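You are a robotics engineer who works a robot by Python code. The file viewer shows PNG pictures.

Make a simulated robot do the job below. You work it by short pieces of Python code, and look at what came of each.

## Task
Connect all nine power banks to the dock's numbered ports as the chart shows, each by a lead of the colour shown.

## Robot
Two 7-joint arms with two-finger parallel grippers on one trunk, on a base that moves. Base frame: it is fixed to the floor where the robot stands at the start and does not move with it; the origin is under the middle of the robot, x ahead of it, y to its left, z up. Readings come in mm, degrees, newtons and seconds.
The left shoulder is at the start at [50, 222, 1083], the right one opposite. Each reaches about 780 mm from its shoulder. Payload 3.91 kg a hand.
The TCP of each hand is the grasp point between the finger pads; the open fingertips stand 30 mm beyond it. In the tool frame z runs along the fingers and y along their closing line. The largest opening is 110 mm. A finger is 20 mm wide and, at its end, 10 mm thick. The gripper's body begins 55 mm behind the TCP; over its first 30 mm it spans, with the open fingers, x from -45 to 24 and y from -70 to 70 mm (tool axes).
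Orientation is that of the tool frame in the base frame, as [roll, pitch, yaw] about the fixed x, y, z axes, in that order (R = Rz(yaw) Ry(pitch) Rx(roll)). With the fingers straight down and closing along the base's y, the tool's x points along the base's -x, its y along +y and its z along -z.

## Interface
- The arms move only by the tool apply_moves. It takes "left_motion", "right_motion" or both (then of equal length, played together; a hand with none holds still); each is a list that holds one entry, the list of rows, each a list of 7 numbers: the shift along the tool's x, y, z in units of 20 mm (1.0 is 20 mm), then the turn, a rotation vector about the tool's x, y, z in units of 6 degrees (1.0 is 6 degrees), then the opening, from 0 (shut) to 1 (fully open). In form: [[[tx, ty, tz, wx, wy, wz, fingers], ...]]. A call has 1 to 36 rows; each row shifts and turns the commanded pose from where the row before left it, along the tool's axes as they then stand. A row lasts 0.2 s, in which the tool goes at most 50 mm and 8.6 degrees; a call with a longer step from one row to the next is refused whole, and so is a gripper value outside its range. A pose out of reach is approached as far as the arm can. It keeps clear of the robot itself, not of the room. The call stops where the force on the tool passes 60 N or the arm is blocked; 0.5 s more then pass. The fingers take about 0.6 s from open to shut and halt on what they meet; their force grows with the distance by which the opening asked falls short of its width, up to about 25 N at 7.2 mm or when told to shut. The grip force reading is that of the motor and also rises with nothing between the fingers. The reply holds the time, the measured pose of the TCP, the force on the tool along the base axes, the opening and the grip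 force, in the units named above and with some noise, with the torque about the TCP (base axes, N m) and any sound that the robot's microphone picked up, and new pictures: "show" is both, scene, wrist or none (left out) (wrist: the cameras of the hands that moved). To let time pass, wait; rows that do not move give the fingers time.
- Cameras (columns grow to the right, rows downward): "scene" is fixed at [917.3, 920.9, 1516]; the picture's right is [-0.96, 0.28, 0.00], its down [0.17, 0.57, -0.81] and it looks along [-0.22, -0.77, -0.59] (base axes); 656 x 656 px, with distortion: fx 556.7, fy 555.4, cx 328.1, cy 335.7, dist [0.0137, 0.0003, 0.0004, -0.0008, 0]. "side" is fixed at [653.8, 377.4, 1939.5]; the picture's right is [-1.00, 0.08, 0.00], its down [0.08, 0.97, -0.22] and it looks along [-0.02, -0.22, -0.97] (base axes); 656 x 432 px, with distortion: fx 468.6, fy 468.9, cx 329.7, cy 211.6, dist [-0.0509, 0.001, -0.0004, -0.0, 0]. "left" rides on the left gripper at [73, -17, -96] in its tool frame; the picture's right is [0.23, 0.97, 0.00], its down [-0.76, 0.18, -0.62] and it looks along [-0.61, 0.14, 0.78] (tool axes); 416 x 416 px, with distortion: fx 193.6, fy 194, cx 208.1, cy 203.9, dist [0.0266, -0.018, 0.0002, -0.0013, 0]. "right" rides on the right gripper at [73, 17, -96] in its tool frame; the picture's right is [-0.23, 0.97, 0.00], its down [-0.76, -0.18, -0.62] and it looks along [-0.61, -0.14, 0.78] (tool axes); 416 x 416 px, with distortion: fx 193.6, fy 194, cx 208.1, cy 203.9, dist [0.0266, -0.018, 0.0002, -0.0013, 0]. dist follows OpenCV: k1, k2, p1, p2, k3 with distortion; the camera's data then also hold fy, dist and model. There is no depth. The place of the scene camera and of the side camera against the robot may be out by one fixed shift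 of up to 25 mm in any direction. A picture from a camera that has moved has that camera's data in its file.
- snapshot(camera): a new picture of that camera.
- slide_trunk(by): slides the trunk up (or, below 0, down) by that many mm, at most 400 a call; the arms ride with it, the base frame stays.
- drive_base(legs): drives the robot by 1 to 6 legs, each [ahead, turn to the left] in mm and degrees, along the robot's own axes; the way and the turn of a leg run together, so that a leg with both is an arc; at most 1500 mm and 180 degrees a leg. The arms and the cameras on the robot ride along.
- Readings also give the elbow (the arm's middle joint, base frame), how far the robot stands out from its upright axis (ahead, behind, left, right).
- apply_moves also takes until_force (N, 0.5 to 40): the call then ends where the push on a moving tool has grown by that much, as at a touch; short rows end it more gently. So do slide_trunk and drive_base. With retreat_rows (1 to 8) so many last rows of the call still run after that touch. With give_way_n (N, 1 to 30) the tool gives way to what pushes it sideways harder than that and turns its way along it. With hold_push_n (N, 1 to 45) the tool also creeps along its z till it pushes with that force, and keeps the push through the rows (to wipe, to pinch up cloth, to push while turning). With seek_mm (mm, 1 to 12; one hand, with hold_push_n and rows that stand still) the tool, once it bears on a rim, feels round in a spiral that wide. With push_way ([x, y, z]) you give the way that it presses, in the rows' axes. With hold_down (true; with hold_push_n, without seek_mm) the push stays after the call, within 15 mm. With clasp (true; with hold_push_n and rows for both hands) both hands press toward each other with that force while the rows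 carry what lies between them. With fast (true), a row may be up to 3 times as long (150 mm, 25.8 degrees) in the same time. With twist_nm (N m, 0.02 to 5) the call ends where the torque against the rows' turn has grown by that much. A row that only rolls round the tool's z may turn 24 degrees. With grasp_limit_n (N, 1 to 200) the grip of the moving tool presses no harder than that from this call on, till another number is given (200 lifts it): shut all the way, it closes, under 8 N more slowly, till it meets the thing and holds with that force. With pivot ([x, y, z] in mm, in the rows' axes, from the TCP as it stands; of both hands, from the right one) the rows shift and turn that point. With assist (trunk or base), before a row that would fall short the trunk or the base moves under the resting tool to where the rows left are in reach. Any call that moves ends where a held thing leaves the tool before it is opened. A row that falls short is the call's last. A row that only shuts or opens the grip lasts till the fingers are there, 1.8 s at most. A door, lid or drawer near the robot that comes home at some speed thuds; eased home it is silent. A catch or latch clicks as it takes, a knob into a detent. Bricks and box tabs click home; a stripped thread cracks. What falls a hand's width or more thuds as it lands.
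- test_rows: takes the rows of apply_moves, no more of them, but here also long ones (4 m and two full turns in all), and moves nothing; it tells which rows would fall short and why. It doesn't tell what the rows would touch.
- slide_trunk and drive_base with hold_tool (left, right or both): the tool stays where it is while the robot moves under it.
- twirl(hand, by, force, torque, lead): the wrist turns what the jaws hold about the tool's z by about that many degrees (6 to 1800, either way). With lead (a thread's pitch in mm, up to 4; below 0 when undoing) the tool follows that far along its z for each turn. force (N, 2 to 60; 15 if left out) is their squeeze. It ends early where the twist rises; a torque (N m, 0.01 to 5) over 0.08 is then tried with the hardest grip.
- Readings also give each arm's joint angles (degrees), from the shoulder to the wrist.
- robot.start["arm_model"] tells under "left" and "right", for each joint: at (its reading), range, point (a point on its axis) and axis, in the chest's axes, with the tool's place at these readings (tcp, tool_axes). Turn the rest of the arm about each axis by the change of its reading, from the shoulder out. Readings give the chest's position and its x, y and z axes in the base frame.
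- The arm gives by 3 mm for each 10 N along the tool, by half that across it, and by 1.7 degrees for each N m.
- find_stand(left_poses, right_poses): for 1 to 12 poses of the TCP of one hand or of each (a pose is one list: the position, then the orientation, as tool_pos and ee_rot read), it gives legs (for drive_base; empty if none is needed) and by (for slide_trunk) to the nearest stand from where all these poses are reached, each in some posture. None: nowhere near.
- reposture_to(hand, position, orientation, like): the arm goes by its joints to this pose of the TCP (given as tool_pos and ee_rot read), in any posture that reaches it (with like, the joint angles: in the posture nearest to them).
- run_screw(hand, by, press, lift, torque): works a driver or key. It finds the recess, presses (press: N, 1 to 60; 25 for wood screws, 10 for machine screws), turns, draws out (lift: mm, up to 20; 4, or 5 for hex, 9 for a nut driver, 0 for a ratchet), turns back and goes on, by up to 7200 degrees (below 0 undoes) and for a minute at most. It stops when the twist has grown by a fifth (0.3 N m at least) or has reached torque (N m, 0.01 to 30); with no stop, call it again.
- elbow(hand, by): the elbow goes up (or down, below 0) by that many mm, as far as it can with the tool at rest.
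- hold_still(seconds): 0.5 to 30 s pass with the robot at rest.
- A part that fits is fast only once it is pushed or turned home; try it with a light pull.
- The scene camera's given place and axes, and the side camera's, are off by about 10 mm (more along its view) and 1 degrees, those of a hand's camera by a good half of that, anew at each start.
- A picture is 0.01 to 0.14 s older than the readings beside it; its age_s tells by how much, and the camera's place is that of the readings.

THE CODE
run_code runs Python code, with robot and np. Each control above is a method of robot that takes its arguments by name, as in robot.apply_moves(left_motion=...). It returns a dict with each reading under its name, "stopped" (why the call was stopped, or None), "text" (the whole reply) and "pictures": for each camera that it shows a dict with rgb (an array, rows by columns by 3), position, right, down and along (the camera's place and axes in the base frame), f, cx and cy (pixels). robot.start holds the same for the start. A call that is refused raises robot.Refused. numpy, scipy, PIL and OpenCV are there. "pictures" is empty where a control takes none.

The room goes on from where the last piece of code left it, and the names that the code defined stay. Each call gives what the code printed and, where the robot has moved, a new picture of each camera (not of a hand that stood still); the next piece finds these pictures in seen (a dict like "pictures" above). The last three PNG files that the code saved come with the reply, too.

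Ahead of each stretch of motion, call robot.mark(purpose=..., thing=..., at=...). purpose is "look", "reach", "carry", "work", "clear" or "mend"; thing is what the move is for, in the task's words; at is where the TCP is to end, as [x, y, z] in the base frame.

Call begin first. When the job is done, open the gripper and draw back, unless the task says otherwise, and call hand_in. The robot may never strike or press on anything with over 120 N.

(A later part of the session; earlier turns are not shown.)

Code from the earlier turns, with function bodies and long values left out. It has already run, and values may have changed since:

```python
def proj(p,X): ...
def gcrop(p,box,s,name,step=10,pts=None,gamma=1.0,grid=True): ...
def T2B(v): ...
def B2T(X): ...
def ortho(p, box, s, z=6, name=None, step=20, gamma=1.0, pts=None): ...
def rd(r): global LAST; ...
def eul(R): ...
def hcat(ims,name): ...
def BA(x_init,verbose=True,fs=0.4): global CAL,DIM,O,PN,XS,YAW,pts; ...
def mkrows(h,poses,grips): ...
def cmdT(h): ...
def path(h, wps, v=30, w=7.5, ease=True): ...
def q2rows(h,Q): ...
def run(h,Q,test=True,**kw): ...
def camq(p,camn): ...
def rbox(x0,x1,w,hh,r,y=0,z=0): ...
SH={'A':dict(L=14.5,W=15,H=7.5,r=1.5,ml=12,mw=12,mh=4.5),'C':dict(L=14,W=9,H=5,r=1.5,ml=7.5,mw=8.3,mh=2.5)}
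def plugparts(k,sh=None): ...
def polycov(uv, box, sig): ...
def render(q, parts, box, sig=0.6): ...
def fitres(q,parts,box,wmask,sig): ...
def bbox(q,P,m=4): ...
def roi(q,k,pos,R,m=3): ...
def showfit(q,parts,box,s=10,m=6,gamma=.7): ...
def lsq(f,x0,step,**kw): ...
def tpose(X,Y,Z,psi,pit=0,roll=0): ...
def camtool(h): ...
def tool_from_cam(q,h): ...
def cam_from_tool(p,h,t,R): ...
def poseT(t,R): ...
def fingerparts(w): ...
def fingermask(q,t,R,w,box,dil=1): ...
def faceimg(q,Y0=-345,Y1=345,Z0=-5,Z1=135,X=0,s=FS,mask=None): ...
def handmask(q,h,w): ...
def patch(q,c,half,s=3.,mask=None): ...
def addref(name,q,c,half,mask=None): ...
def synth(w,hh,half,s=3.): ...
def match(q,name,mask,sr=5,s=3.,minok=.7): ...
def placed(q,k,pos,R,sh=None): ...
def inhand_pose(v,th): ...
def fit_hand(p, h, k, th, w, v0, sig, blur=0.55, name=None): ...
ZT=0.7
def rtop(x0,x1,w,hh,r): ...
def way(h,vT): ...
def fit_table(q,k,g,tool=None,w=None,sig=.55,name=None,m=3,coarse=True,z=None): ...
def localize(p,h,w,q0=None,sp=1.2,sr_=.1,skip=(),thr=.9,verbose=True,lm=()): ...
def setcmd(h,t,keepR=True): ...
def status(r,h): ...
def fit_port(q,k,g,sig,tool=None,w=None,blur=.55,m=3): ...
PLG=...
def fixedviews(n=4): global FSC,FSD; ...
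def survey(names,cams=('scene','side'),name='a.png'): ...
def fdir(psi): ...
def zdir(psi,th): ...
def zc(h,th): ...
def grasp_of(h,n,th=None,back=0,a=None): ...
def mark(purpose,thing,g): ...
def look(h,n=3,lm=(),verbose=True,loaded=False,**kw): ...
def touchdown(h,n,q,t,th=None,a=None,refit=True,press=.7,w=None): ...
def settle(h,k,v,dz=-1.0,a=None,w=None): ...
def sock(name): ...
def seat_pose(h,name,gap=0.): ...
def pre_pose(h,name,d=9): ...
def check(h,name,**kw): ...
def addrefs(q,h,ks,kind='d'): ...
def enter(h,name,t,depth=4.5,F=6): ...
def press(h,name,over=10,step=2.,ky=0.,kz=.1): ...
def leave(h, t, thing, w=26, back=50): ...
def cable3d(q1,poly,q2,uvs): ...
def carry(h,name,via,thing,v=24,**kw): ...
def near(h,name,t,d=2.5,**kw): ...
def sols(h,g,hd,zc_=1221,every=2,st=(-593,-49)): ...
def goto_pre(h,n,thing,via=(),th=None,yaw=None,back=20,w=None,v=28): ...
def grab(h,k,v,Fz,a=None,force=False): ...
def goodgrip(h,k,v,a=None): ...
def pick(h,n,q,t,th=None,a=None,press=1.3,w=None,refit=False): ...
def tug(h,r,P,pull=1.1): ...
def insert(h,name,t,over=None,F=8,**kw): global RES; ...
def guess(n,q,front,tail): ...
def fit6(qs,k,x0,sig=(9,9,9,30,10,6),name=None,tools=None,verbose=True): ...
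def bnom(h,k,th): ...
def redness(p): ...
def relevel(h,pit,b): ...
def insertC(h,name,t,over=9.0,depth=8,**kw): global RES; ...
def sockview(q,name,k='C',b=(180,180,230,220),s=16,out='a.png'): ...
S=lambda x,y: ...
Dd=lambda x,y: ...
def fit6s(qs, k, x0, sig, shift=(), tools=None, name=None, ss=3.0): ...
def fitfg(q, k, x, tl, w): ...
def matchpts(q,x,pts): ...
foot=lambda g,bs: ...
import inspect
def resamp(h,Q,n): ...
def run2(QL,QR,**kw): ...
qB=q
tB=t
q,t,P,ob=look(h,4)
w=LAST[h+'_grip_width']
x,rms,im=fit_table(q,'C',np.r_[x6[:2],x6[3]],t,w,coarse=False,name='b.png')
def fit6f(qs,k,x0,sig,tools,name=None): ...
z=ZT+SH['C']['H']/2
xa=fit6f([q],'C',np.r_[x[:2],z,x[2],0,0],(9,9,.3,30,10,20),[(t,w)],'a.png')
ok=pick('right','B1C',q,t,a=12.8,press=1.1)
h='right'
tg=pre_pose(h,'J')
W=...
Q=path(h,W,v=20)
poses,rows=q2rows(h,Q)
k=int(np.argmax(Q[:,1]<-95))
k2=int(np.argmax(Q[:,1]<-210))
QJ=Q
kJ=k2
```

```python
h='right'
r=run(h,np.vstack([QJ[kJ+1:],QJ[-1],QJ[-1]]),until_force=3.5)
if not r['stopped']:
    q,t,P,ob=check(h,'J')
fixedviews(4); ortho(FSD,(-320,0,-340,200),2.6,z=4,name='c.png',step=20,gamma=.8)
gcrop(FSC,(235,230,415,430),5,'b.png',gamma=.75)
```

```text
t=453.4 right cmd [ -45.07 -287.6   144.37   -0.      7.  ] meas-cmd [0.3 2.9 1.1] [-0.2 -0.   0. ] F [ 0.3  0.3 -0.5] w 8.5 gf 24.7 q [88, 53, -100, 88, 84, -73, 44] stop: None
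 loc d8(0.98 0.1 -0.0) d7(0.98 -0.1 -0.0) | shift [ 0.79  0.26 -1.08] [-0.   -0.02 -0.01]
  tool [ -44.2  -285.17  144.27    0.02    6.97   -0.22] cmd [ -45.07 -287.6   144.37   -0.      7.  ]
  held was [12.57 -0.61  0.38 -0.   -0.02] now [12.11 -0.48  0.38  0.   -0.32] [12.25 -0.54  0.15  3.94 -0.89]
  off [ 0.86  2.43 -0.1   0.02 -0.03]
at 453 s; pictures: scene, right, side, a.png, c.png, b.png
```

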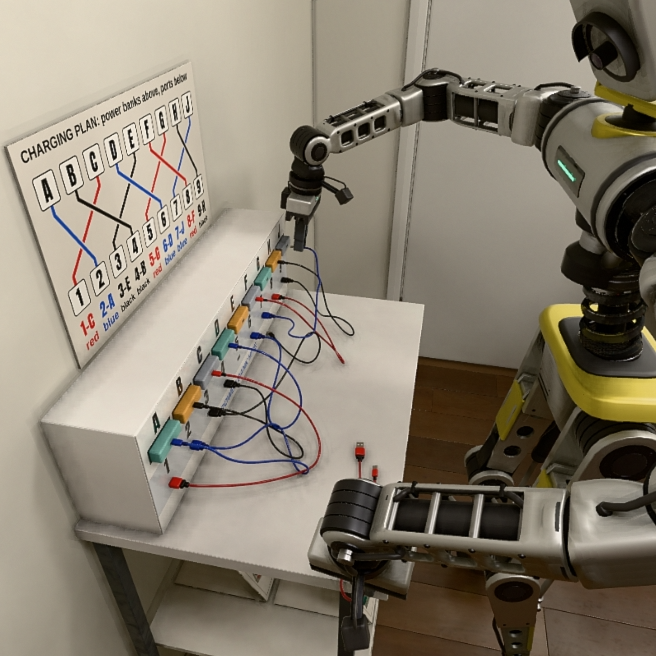

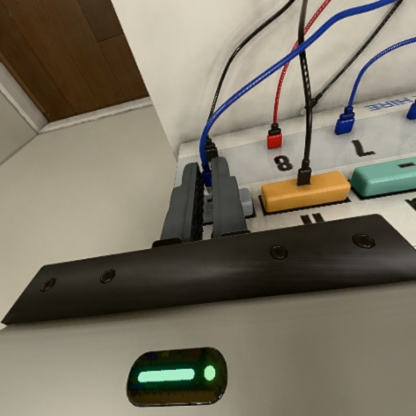

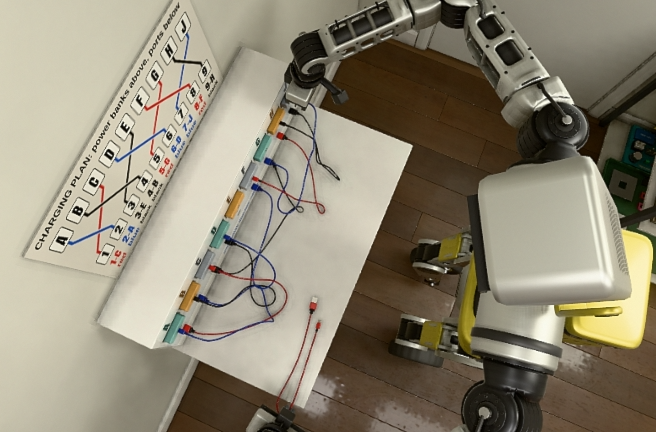

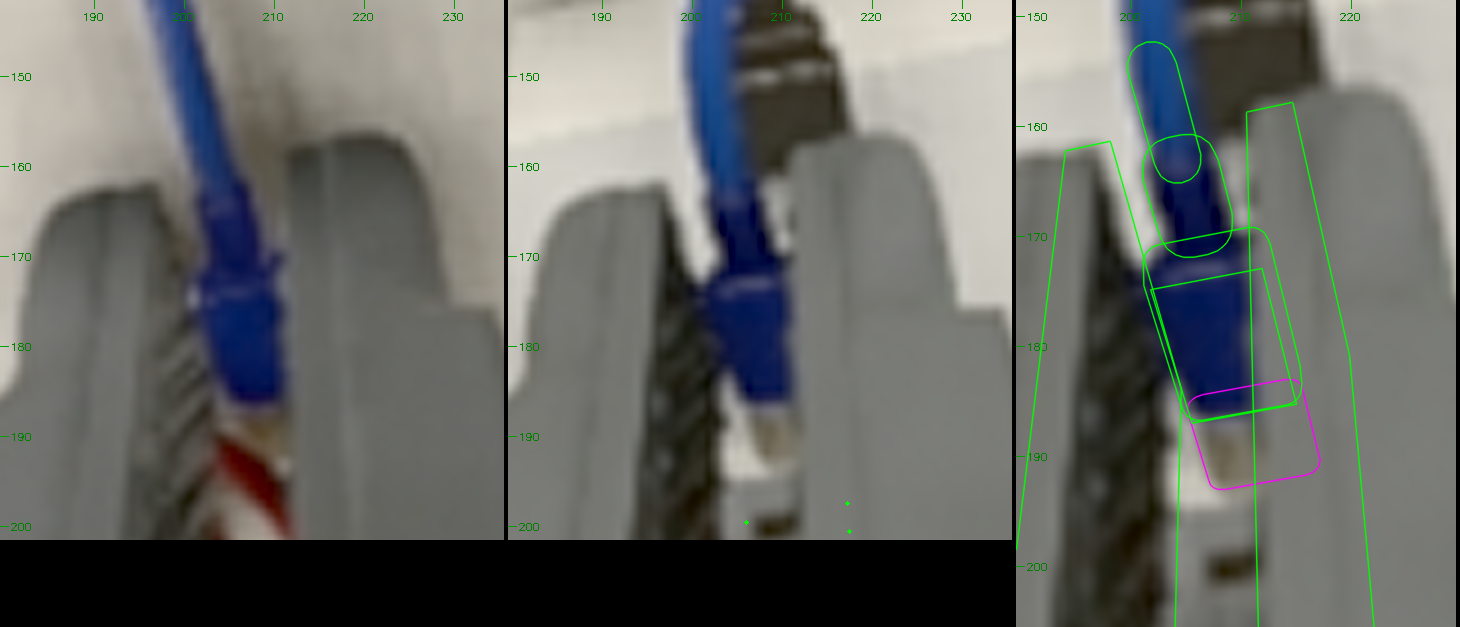

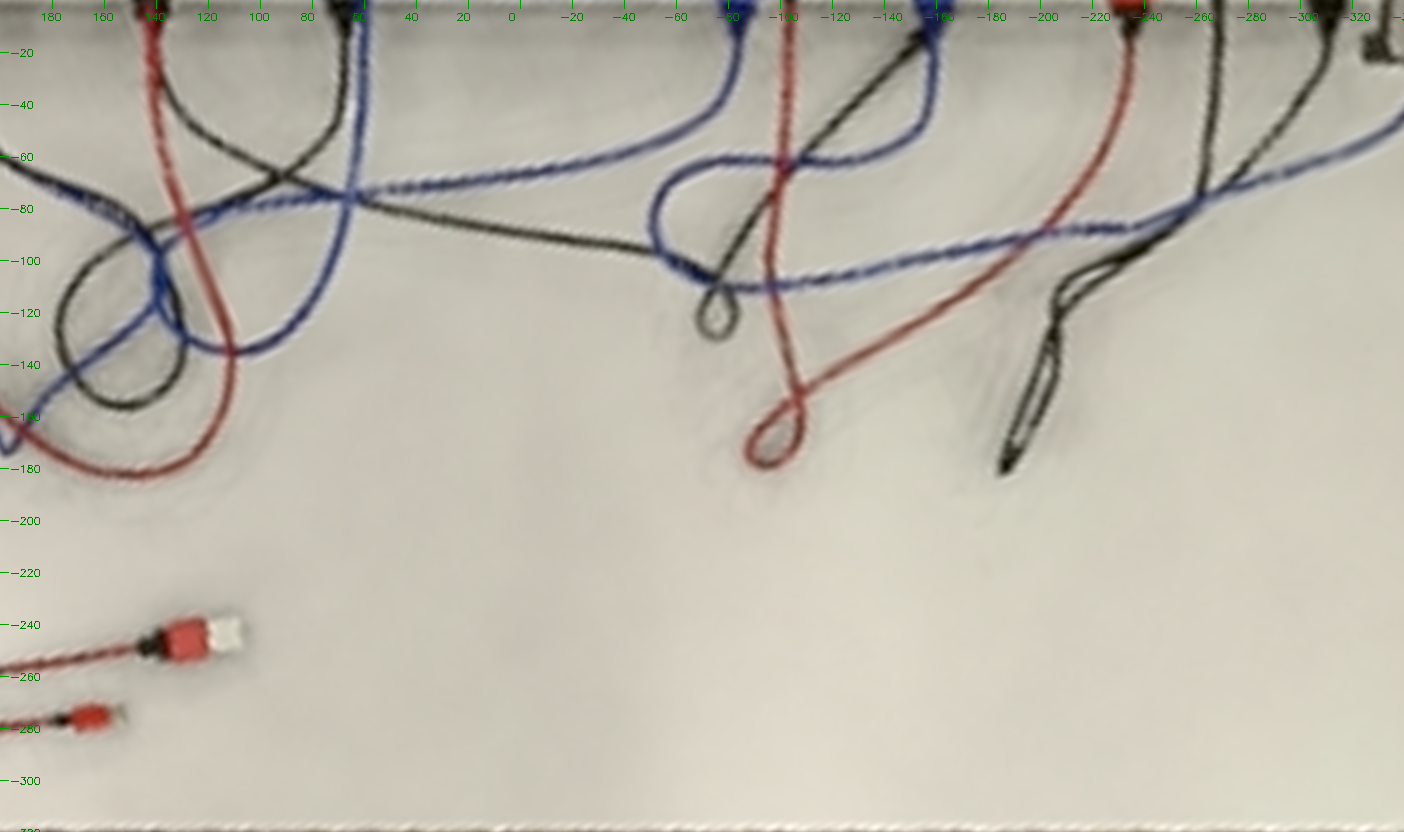

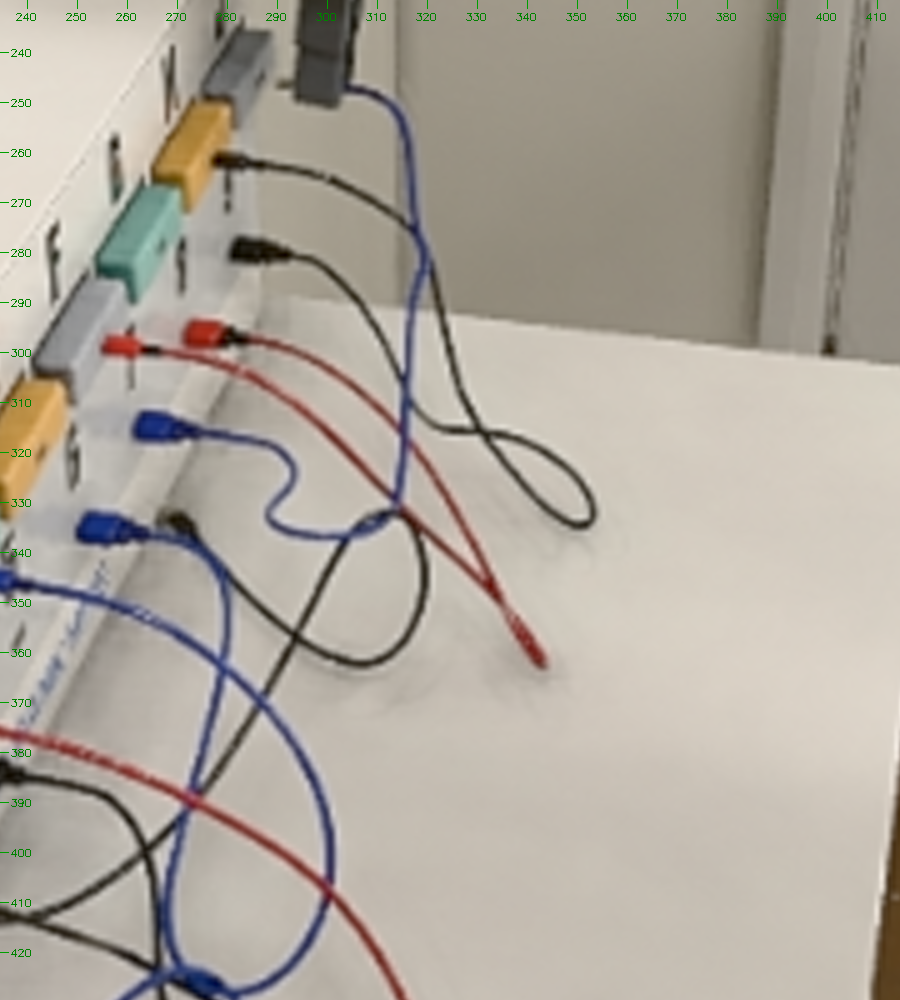

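```python
ok=insertC('right','J',t); print(ok); q,t,P,r=RES
```

```text
t=454.3 right cmd [ -38.57 -287.6   144.37   -0.02    7.03] meas-cmd [-1.3 -1.8  0.8] [-0.2  0.   0. ] F [-0.2  0.2  0.7] w 8.5 gf 24.8 q [88, 53, -100, 86, 84, -73, 43] stop: None
 loc d8(0.98 0.1 0.0) d7(0.98 -0.1 -0.0) | shift [ 1.33  0.48 -1.14] [-0.01 -0.02 -0.01]
  tool [ -38.48 -289.37  144.03   -0.01    7.02   -0.24] cmd [ -38.57 -287.6   144.37   -0.02    7.03]
  off [ 0.09 -1.77 -0.34 -0.01  0.02]
too far off
False
at 454 s; pictures: scene, right, side, a.png
```

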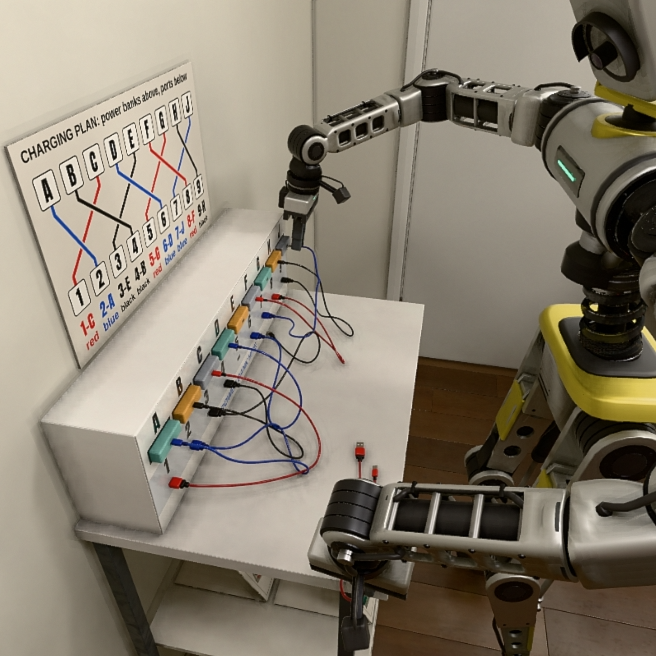

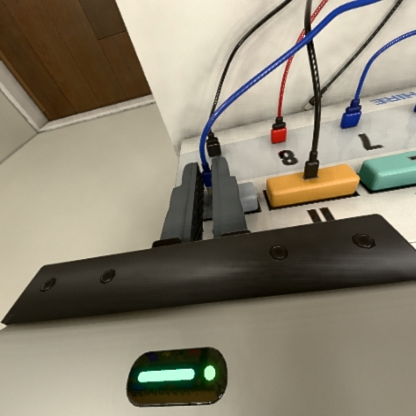

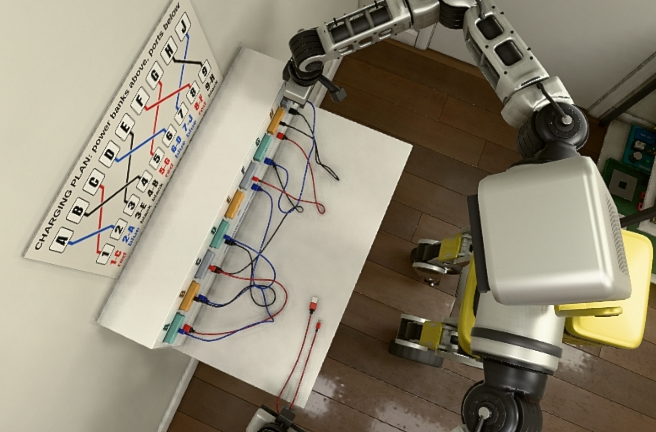

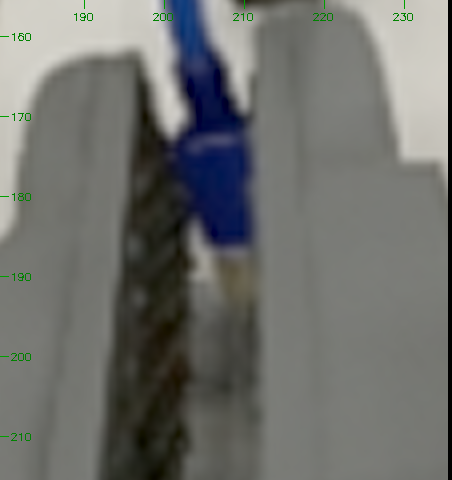

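```python
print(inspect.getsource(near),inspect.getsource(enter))
ok=insertC('right','J',t); print(ok); q,t,P,r=RES
```

```text
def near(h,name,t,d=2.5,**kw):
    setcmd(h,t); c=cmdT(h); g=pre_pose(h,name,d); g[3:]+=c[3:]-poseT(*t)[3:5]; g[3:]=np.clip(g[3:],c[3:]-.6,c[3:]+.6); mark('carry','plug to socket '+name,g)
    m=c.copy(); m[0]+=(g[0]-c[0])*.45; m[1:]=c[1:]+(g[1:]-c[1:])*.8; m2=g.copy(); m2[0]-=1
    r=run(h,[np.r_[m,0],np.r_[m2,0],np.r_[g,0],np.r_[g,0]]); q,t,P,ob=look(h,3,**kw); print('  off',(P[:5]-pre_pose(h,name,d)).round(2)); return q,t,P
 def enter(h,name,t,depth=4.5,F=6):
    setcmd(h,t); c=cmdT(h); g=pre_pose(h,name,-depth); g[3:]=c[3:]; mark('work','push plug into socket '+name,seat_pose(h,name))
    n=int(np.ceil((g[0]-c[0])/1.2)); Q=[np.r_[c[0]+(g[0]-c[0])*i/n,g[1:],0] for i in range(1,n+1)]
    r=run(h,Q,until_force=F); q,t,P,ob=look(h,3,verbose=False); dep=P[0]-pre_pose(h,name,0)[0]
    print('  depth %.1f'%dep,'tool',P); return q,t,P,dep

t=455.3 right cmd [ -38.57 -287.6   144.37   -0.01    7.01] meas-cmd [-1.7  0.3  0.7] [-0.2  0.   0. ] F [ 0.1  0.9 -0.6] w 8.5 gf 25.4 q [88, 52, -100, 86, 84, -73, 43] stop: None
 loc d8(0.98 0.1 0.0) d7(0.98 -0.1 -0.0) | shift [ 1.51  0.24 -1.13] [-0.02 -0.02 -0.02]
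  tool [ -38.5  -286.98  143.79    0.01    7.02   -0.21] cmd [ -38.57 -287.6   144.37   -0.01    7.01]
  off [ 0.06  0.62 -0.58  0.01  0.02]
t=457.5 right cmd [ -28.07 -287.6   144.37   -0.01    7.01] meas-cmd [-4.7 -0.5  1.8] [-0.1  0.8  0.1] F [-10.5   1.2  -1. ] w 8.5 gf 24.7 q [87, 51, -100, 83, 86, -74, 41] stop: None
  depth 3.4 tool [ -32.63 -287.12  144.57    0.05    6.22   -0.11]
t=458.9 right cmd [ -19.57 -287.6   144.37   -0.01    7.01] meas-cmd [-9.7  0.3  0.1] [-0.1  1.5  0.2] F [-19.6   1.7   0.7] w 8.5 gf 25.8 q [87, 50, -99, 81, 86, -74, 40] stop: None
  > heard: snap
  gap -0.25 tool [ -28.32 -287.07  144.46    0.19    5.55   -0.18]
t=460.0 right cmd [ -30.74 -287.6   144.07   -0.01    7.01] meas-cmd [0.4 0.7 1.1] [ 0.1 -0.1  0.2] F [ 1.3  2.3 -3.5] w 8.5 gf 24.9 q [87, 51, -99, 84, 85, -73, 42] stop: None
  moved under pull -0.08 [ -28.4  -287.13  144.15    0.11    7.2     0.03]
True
at 460 s; pictures: scene, right, side, a.png
```

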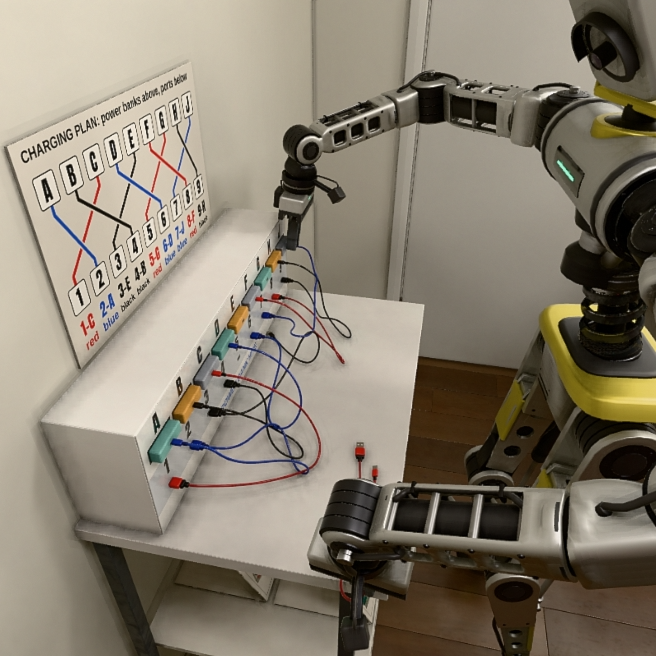

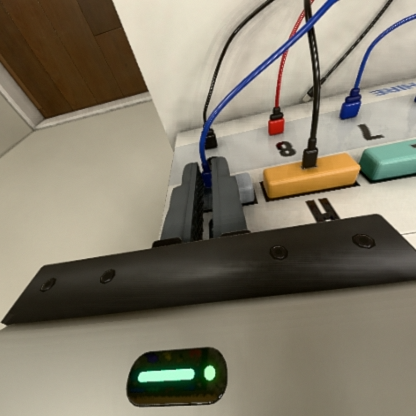

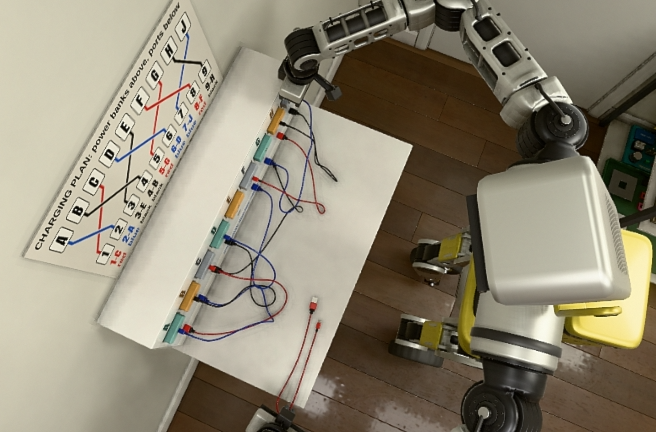

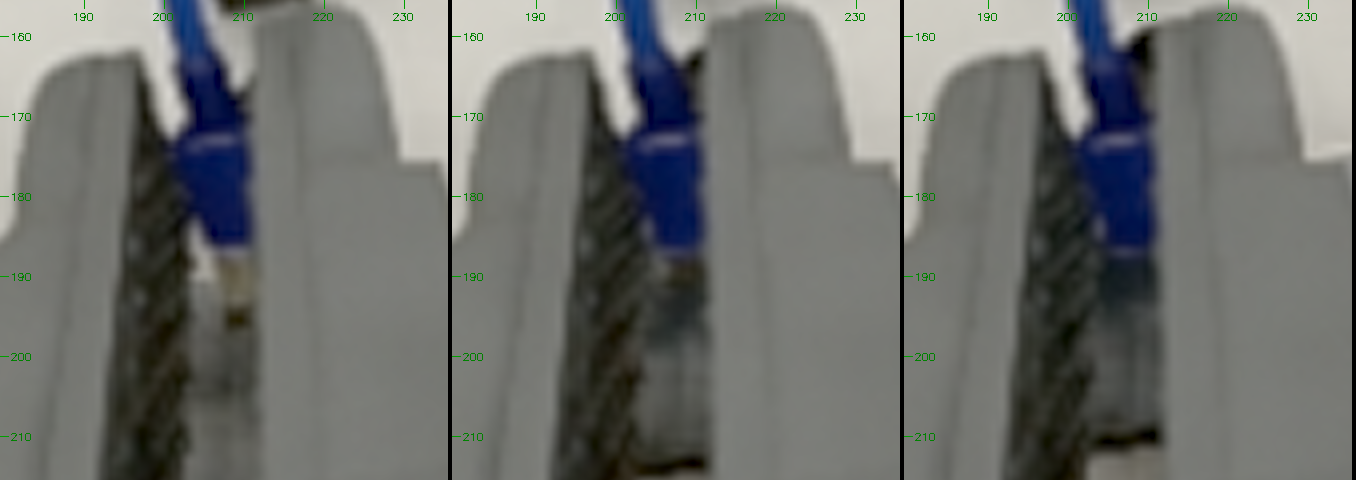

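```python
tJ=t
fixedviews(8)
gcrop(FSC,(255,305,350,400),11,'a.png',gamma=.75)
gcrop(FSD,(255,155,335,245),11,'b.png',gamma=.75)
print(B2T(FSC['position']))
```

```text
[-316.12  746.07  690.42]
at 460 s; pictures: a.png, b.png
```

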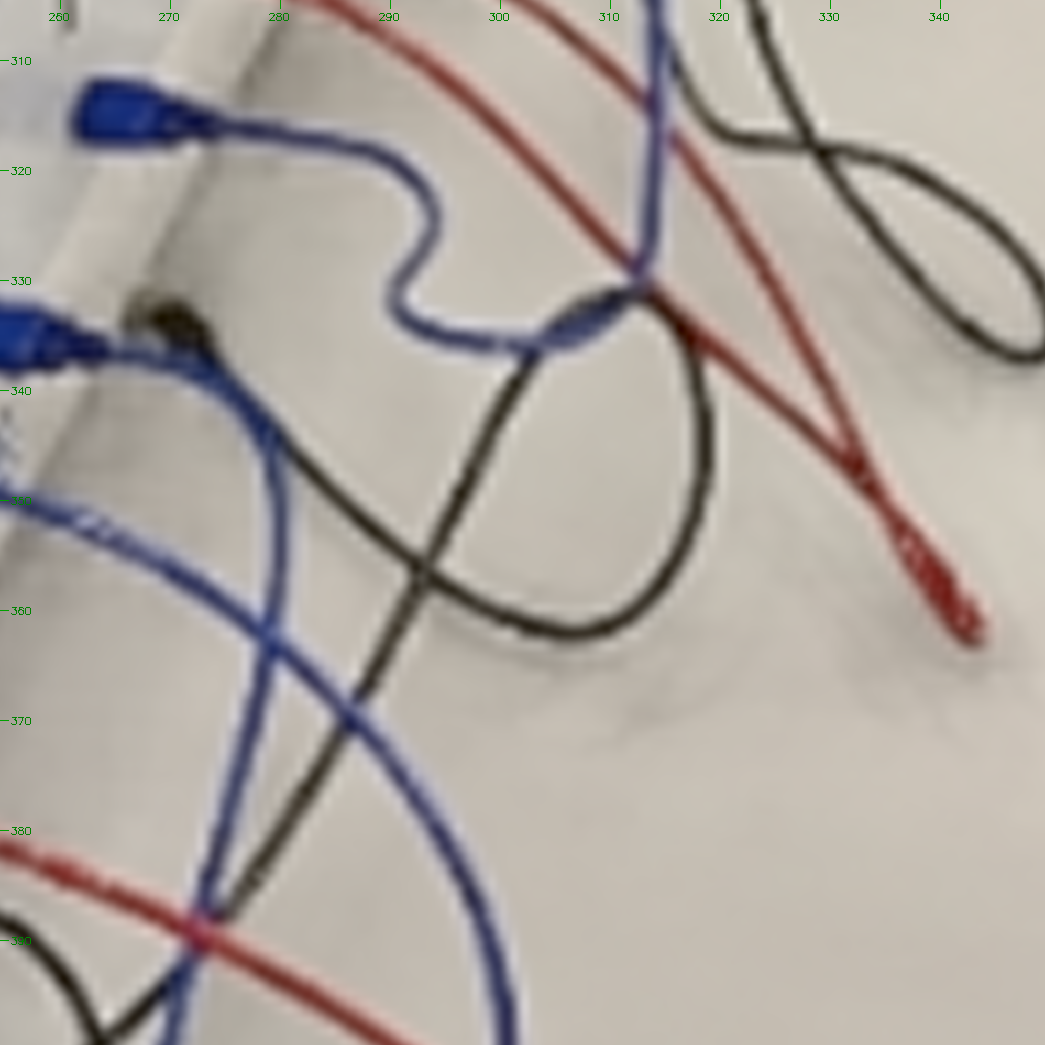

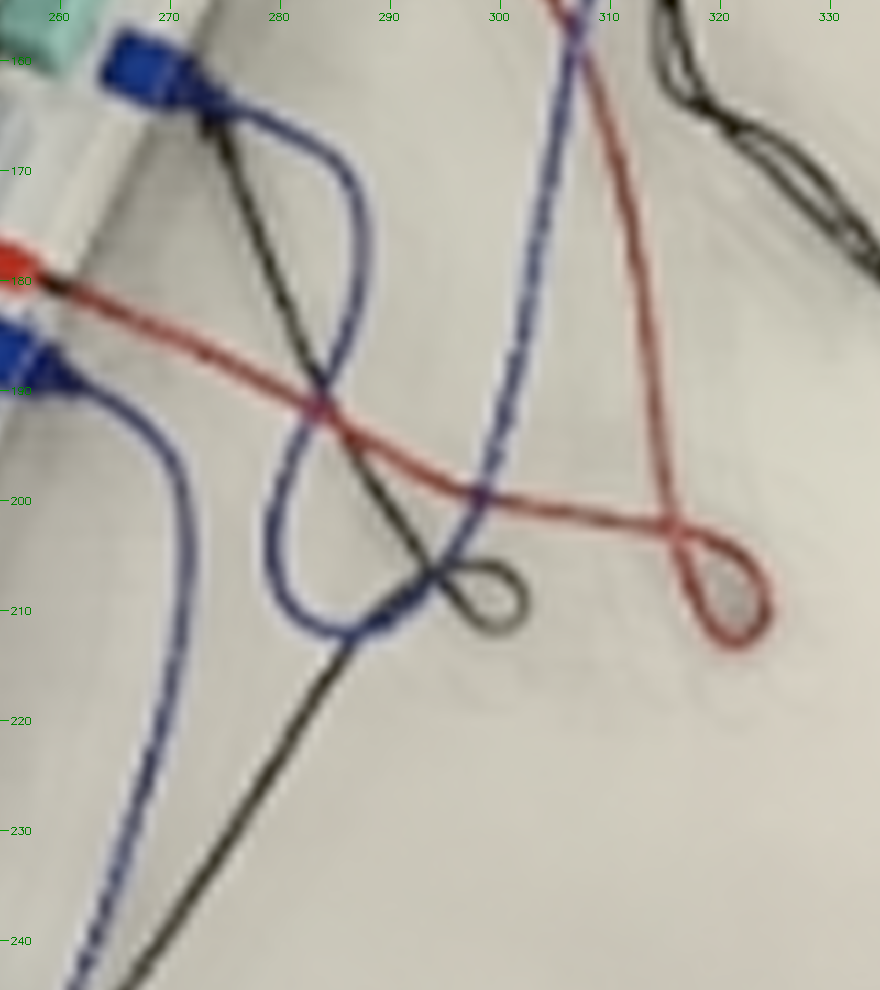

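```python
kp=[(265,245),(272,235),(280,223),(286.5,213),(290,209.5),(294,206.7)]
print('K port',cable3d(FSD,kp,FSC,[(275,388),(283,375),(290,362),(297,347),(303,336),(309,332)]).round(0))
k1=[(294,206.7),(298,205.8),(301,206.8),(302.3,209)]
print('K top',cable3d(FSD,k1,FSC,[(312,331),(316,334),(318.5,341)]).round(0))
k2=[(302.3,209),(301.5,211),(299.5,211.7),(297,210.3),(294,206.7),(289,199),(284,190),(279,178),(275,167)]
print('K low',cable3d(FSD,k2,FSC,[(318.5,347),(316,356),(312,360.5),(306,362),(299,360),(293,356.5),(286,350),(279,343)]).round(0))
print('B',cable3d(FSD,[(287.5,177),(284,191),(280,200),(279.5,207),(283,211.5),(289,211.5),(294,207),(298,200),(302,185),(306,160)],FSC,[(294,324),(290.5,332),(295,335.5),(303,336),(310,333),(313,328),(314,315)]).round(0))
print('R',cable3d(FSD,[(262,181),(275,187),(284,192),(292,197),(299,200),(316,203)],FSC,[(284,305),(295,312),(305,323),(314,331),(325,341),(332,347)]).round(0))
```

```text
K port [[ -84.   45.   40.    6.]
 [ -94.   33.   63.    0.]
 [-100.    8.   73.    0.]
 [-107.  -15.   90.    0.]
 [-113.  -38.   99.    0.]
 [-120.  -55.   97.    0.]]
K top [[-124.  -59.   97.    0.]
 [-131.  -65.   87.    0.]
 [-135.  -66.   70.    0.]]
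K low [[-135.  -64.   58.    0.]
 [-130.  -65.   35.    0.]
 [-122.  -66.   22.    0.]
 [-108.  -74.   10.    0.]
 [ -91.  -86.    2.    0.]
 [ -76.  -97.   -0.    0.]
 [ -57. -113.    1.    0.]
 [ -37. -133.    1.    0.]]
B [[ -97.  -38.  123.    0.]
 [ -83.  -61.   87.    0.]
 [ -97.  -39.   97.    0.]
 [-112.  -41.   97.    0.]
 [ -97. -158.   19.    0.]
 [-122.  -77.   91.    0.]
 [-115. -118.   92.    0.]]
R [[ -69.  -73.  137.    0.]
 [ -89.  -74.  124.    0.]
 [-107.  -75.  101.    0.]
 [-124.  -79.   83.    0.]
 [-142.  -91.   54.    0.]
 [-154.  -98.   36.    0.]]
at 460 s; pictures: none, as the robot has not moved
```

```python
def tst(h,W,v=45,w=8):
    Q=path(h,[np.r_[a,20] for a in W],v=v,w=w,ease=False)
    if len(Q)>36: Q=Q[np.linspace(0,len(Q)-1,36).round().astype(int)]
    poses,rows=q2rows(h,Q); return len(Q),robot.test_rows(**{h+'_motion':[rows]})['text']
up=[[-50,-288,200,0,7],[-200,-150,190,-25,20]]
for X,Y,ps in ((-215,60,-60),(-200,20,-55),(-200,20,-45),(-220,-20,-60),(-220,-60,-70),(-235,120,-55)):
    print((X,Y,ps),tst('right',up+[[X-20,Y+30,70,ps,35],[X,Y,6,ps,35]]))
print('port5',tst('right',up+[[-120,0,130,0,35],[-45,0,58,0,35],[-3,0,58,0,35]]))
print('E',tst('right',up+[[-120,0,150,0,7],[-45,0,144,0,7],[-19,0,144,0,7]]))
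for W in ([[-335,215,22,-73,15]],[[-360,260,22,-73,15]],[[-340,230,22,-73,25]],[[-240,120,22,-100,15]],[[-235,110,22,-150,15]],[[-262,50,22,-90,15]]):
    print(W,tst('left',W))
```

```text
(-215, 60, -60) (14, 'right hand would fall short: row 12, 13 (row 12: joint 2 at its end (1 is at the shoulder); short by 9.0 mm and 1.0 degrees; the last pose is in reach with the trunk moved by -50.0 mm; with assist the robot looks for a place from which the rows are in reach)')
(-200, 20, -55) (14, 'every row is in reach')
(-200, 20, -45) (14, 'every row is in reach')
(-220, -20, -60) (13, 'every row is in reach')
(-220, -60, -70) (14, 'every row is in reach')
(-235, 120, -55) (16, 'right hand would fall short: row 13, 14 (row 13: joint 2, 6 at its end (1 is at the shoulder); short by 25.0 mm and 2.0 degrees; no clear posture reaches the last pose from here; it does with the tool turned by [30.0, 4.0, 0.0] degrees about the base axes; with assist the robot looks for a place from which the rows are in reach)')
port5 (14, 'every row is in reach')
E (13, 'every row is in reach')
[[-335, 215, 22, -73, 15]] (4, 'every row is in reach')
[[-360, 260, 22, -73, 15]] (4, 'every row is in reach')
[[-340, 230, 22, -73, 25]] (4, 'every row is in reach')
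[[-240, 120, 22, -100, 15]] (6, 'every row is in reach')
[[-235, 110, 22, -150, 15]] (7, 'every row is in reach')
[[-262, 50, 22, -90, 15]] (8, 'every row is in reach')
at 460 s; pictures: scene, side
```

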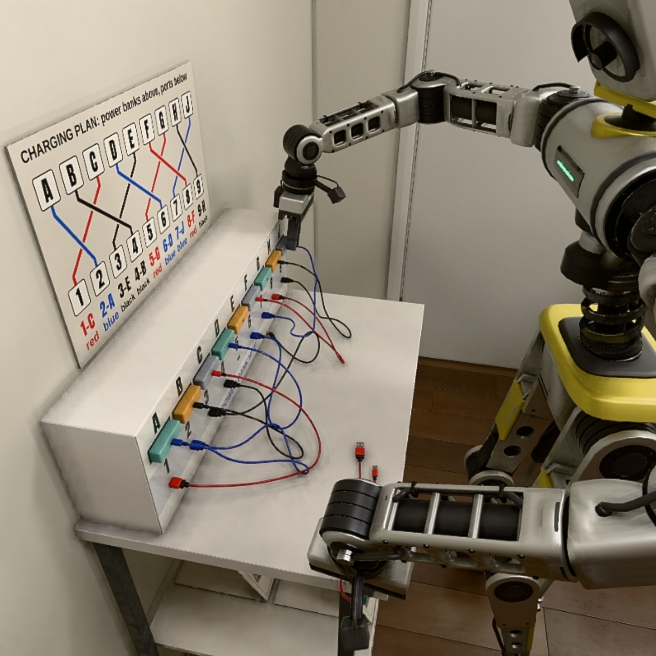

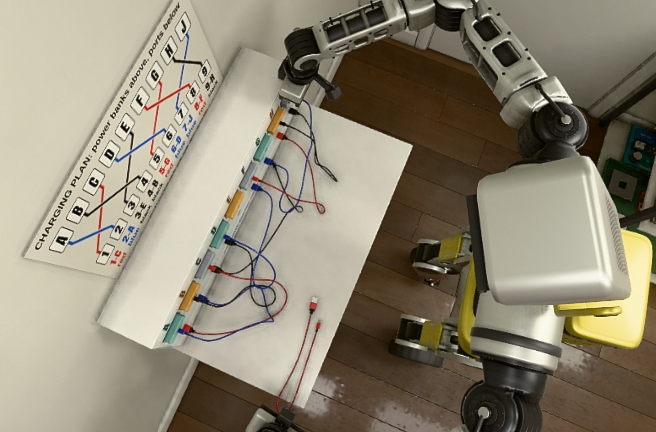

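```python
h='right'
w0=leave(h,tJ,'blue 7-J lead',w=24,back=45)
g=np.r_[-225,-105,135,-40,28]
mark('reach','big plug of the red 5-G lead',g)
QR=path(h,[w0,[-120,-255,200,-8,12,26],[-200,-165,175,-28,22,26],np.r_[g,26]],v=20)
QL=path('left',[[-306,285,20,-88,15,0],[-338,200,18,-71,15,0]],v=10,w=3)
print(len(QL),len(QR))
r=run2(QL,QR)
if r:
    fixedviews(5); ortho(FSD,(-380,20,-200,300),2.4,z=4,name='b.png',step=20,gamma=.8)
```

```text
t=461.0 right cmd [ -30.74 -287.6   144.07   -0.01    7.01] meas-cmd [-1.1  0.1  1. ] [-0.1 -0.3  0.1] F [-0.   0.4  0.1] w 24.3 gf 0.0 q [87, 51, -99, 84, 84, -73, 42] stop: None
19 19
t=465.3 left cmd [-338.  200.   18.  -71.   15.] meas-cmd [-2.3 -0.5  1.9] [0.3 0.3 0.3] F [ 1.2 -0.3 -0.3] w 2.6 gf 24.1 q [40, 70, -78, 126, 60, -58, -21] stop: None
t=465.3 right cmd [-225. -105.  135.  -40.   28.] meas-cmd [-1.  -0.9  2.4] [ 0.  -0.   0.1] F [-0.  -1.3 -0.8] w 25.5 gf 0.1 q [83, 20, -104, 121, 62, -104, 150] stop: None
at 465 s; pictures: scene, right, left, side, b.png
```

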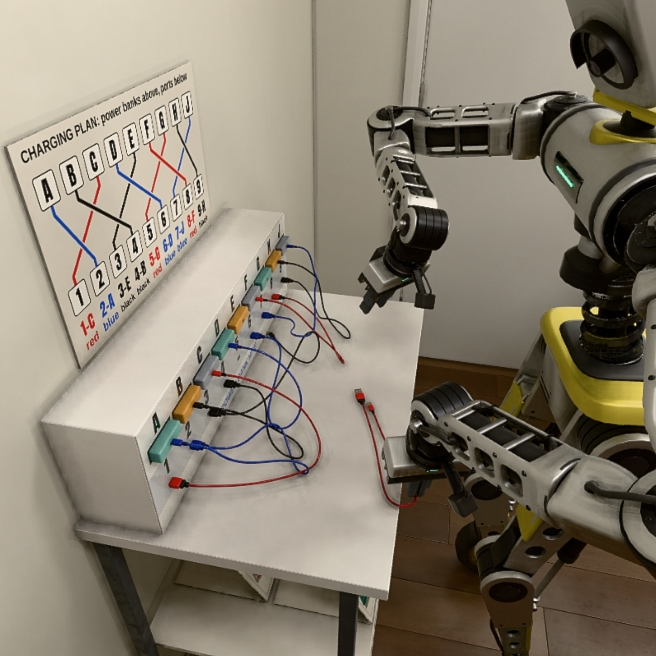

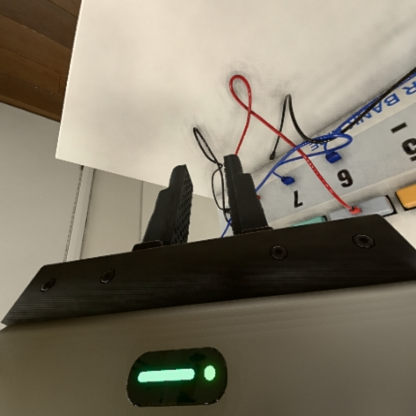

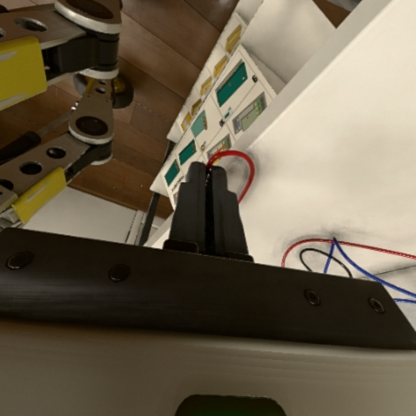

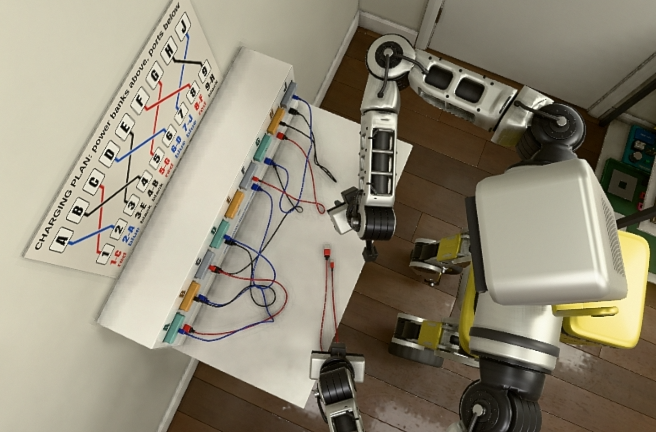

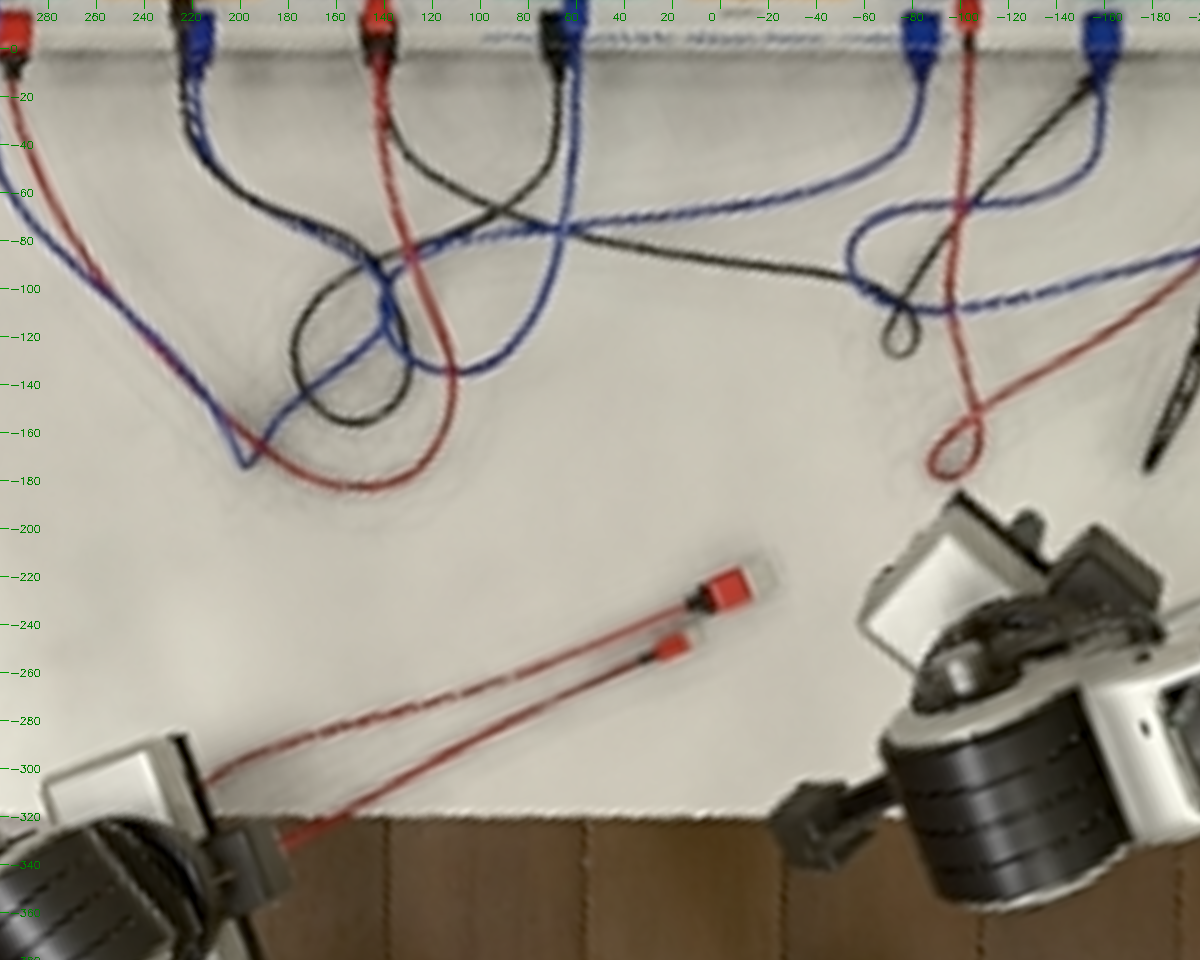

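```python
PLG['R2A']=np.array([-222,-11,-67.]); PLG['R2C']=np.array([-246,12,-65.]); survey(['R2A','R2C'])
for d in (0,8):
    x=PLG['R2A'].copy(); PLG['R2A'][2]+=d
    W=[grasp_of('right','R2A',back=b) for b in (50,20,0)]; print(d,tst('right',W,v=20)); PLG['R2A']=x
print(robot.start['arm_model']['right'] if False else [j['range'] for j in robot.start['arm_model']['right']['joints']] if 'joints' in robot.start['arm_model']['right'] else robot.start['arm_model']['right'].keys())
```

```text
R2A [-222.2  -10.9  -66.8] rms 12
R2C [-245.8   13.9  -63.9] rms 10
0 (12, 'every row is in reach')
8 (11, 'every row is in reach')
dict_keys(['at', 'range', 'point', 'axis', 'slides', 'tcp', 'tool_axes'])
at 465 s; pictures: scene, side, a.png
```

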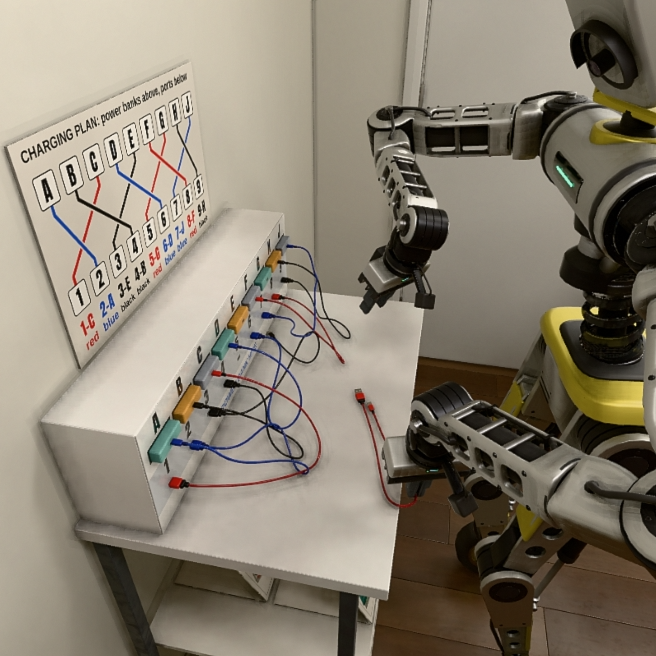

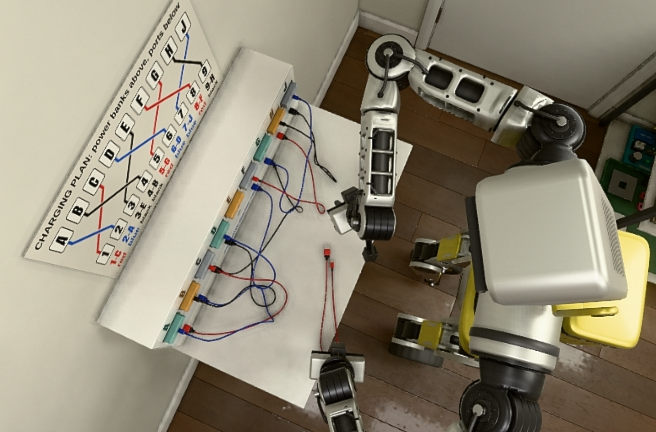

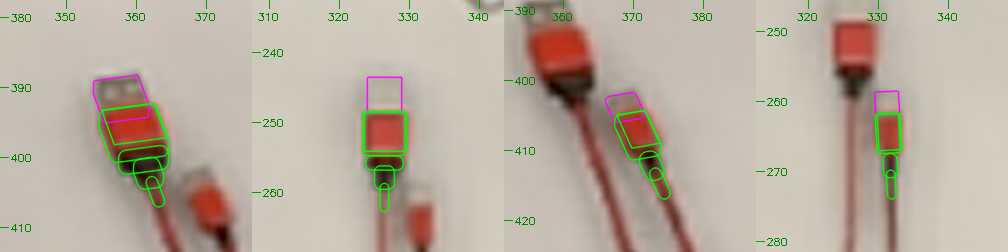

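```python
h='right'; n='R2A'
g=grasp_of(h,n,back=20); g2=grasp_of(h,n,back=50)
mark('reach','big plug of the red 5-G lead',g)
QR=path(h,[[-232,-35,95,-56,32,26],np.r_[g2,26],np.r_[g,26]],v=22); QR=np.vstack([QR,QR[-1]])
QL=path('left',[[-342,210,16,-71,15,0]],v=3); QL=np.vstack([QL]+[QL[-1]]*(len(QR)-len(QL)))
r=run2(QL,QR)
q,t,P,ob=look(h,4); w=LAST[h+'_grip_width']
x,rms,im=fit_table(q,'A',PLG[n],t,w); print(x,rms)
xa=fit6f([q],'A',np.r_[x[:2],ZT+SH['A']['H']/2,x[2],0,0],(9,9,.4,30,10,20),[(t,w)],'b.png')
gcrop(q,(150,90,270,220),7,'a.png',gamma=.7)
```

```text
t=467.7 left cmd [-342.  210.   16.  -71.   15.] meas-cmd [-1.1 -1.7  1. ] [0.2 0.4 0.3] F [-0.3 -0.1 -0.9] w 2.6 gf 24.6 q [39, 72, -79, 125, 61, -56, -23] stop: None
t=467.7 right cmd [-230.89    9.34   23.42  -66.76   35.  ] meas-cmd [-0.8 -0.3  1.1] [-0.2 -0.1  0.3] F [ 0.5 -0.1  0.5] w 25.5 gf 0.0 q [68, -14, -110, 68, 64, -103, 164] stop: None
 loc t4(0.97 -0.1 -0.0) t5(0.96 0.1 0.0) t6(0.94 0.1 0.1) | shift [ 1.04  1.05 -1.08] [ 0.02  0.06 -0.03]
  tool [-230.36    9.73   23.37  -66.39   35.12   -0.01] cmd [-230.89    9.34   23.42  -66.76   35.  ]
[-224.86   -6.64  -67.6 ] 10.80858338056165
A [-224.5   -7.8    3.4  -67.3   -1.2   -2.2] lift -0.5 sd [0.15 0.53 0.31 0.14 0.23 0.49] cost 392
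at 468 s; pictures: scene, right, left, side, b.png, a.png
```

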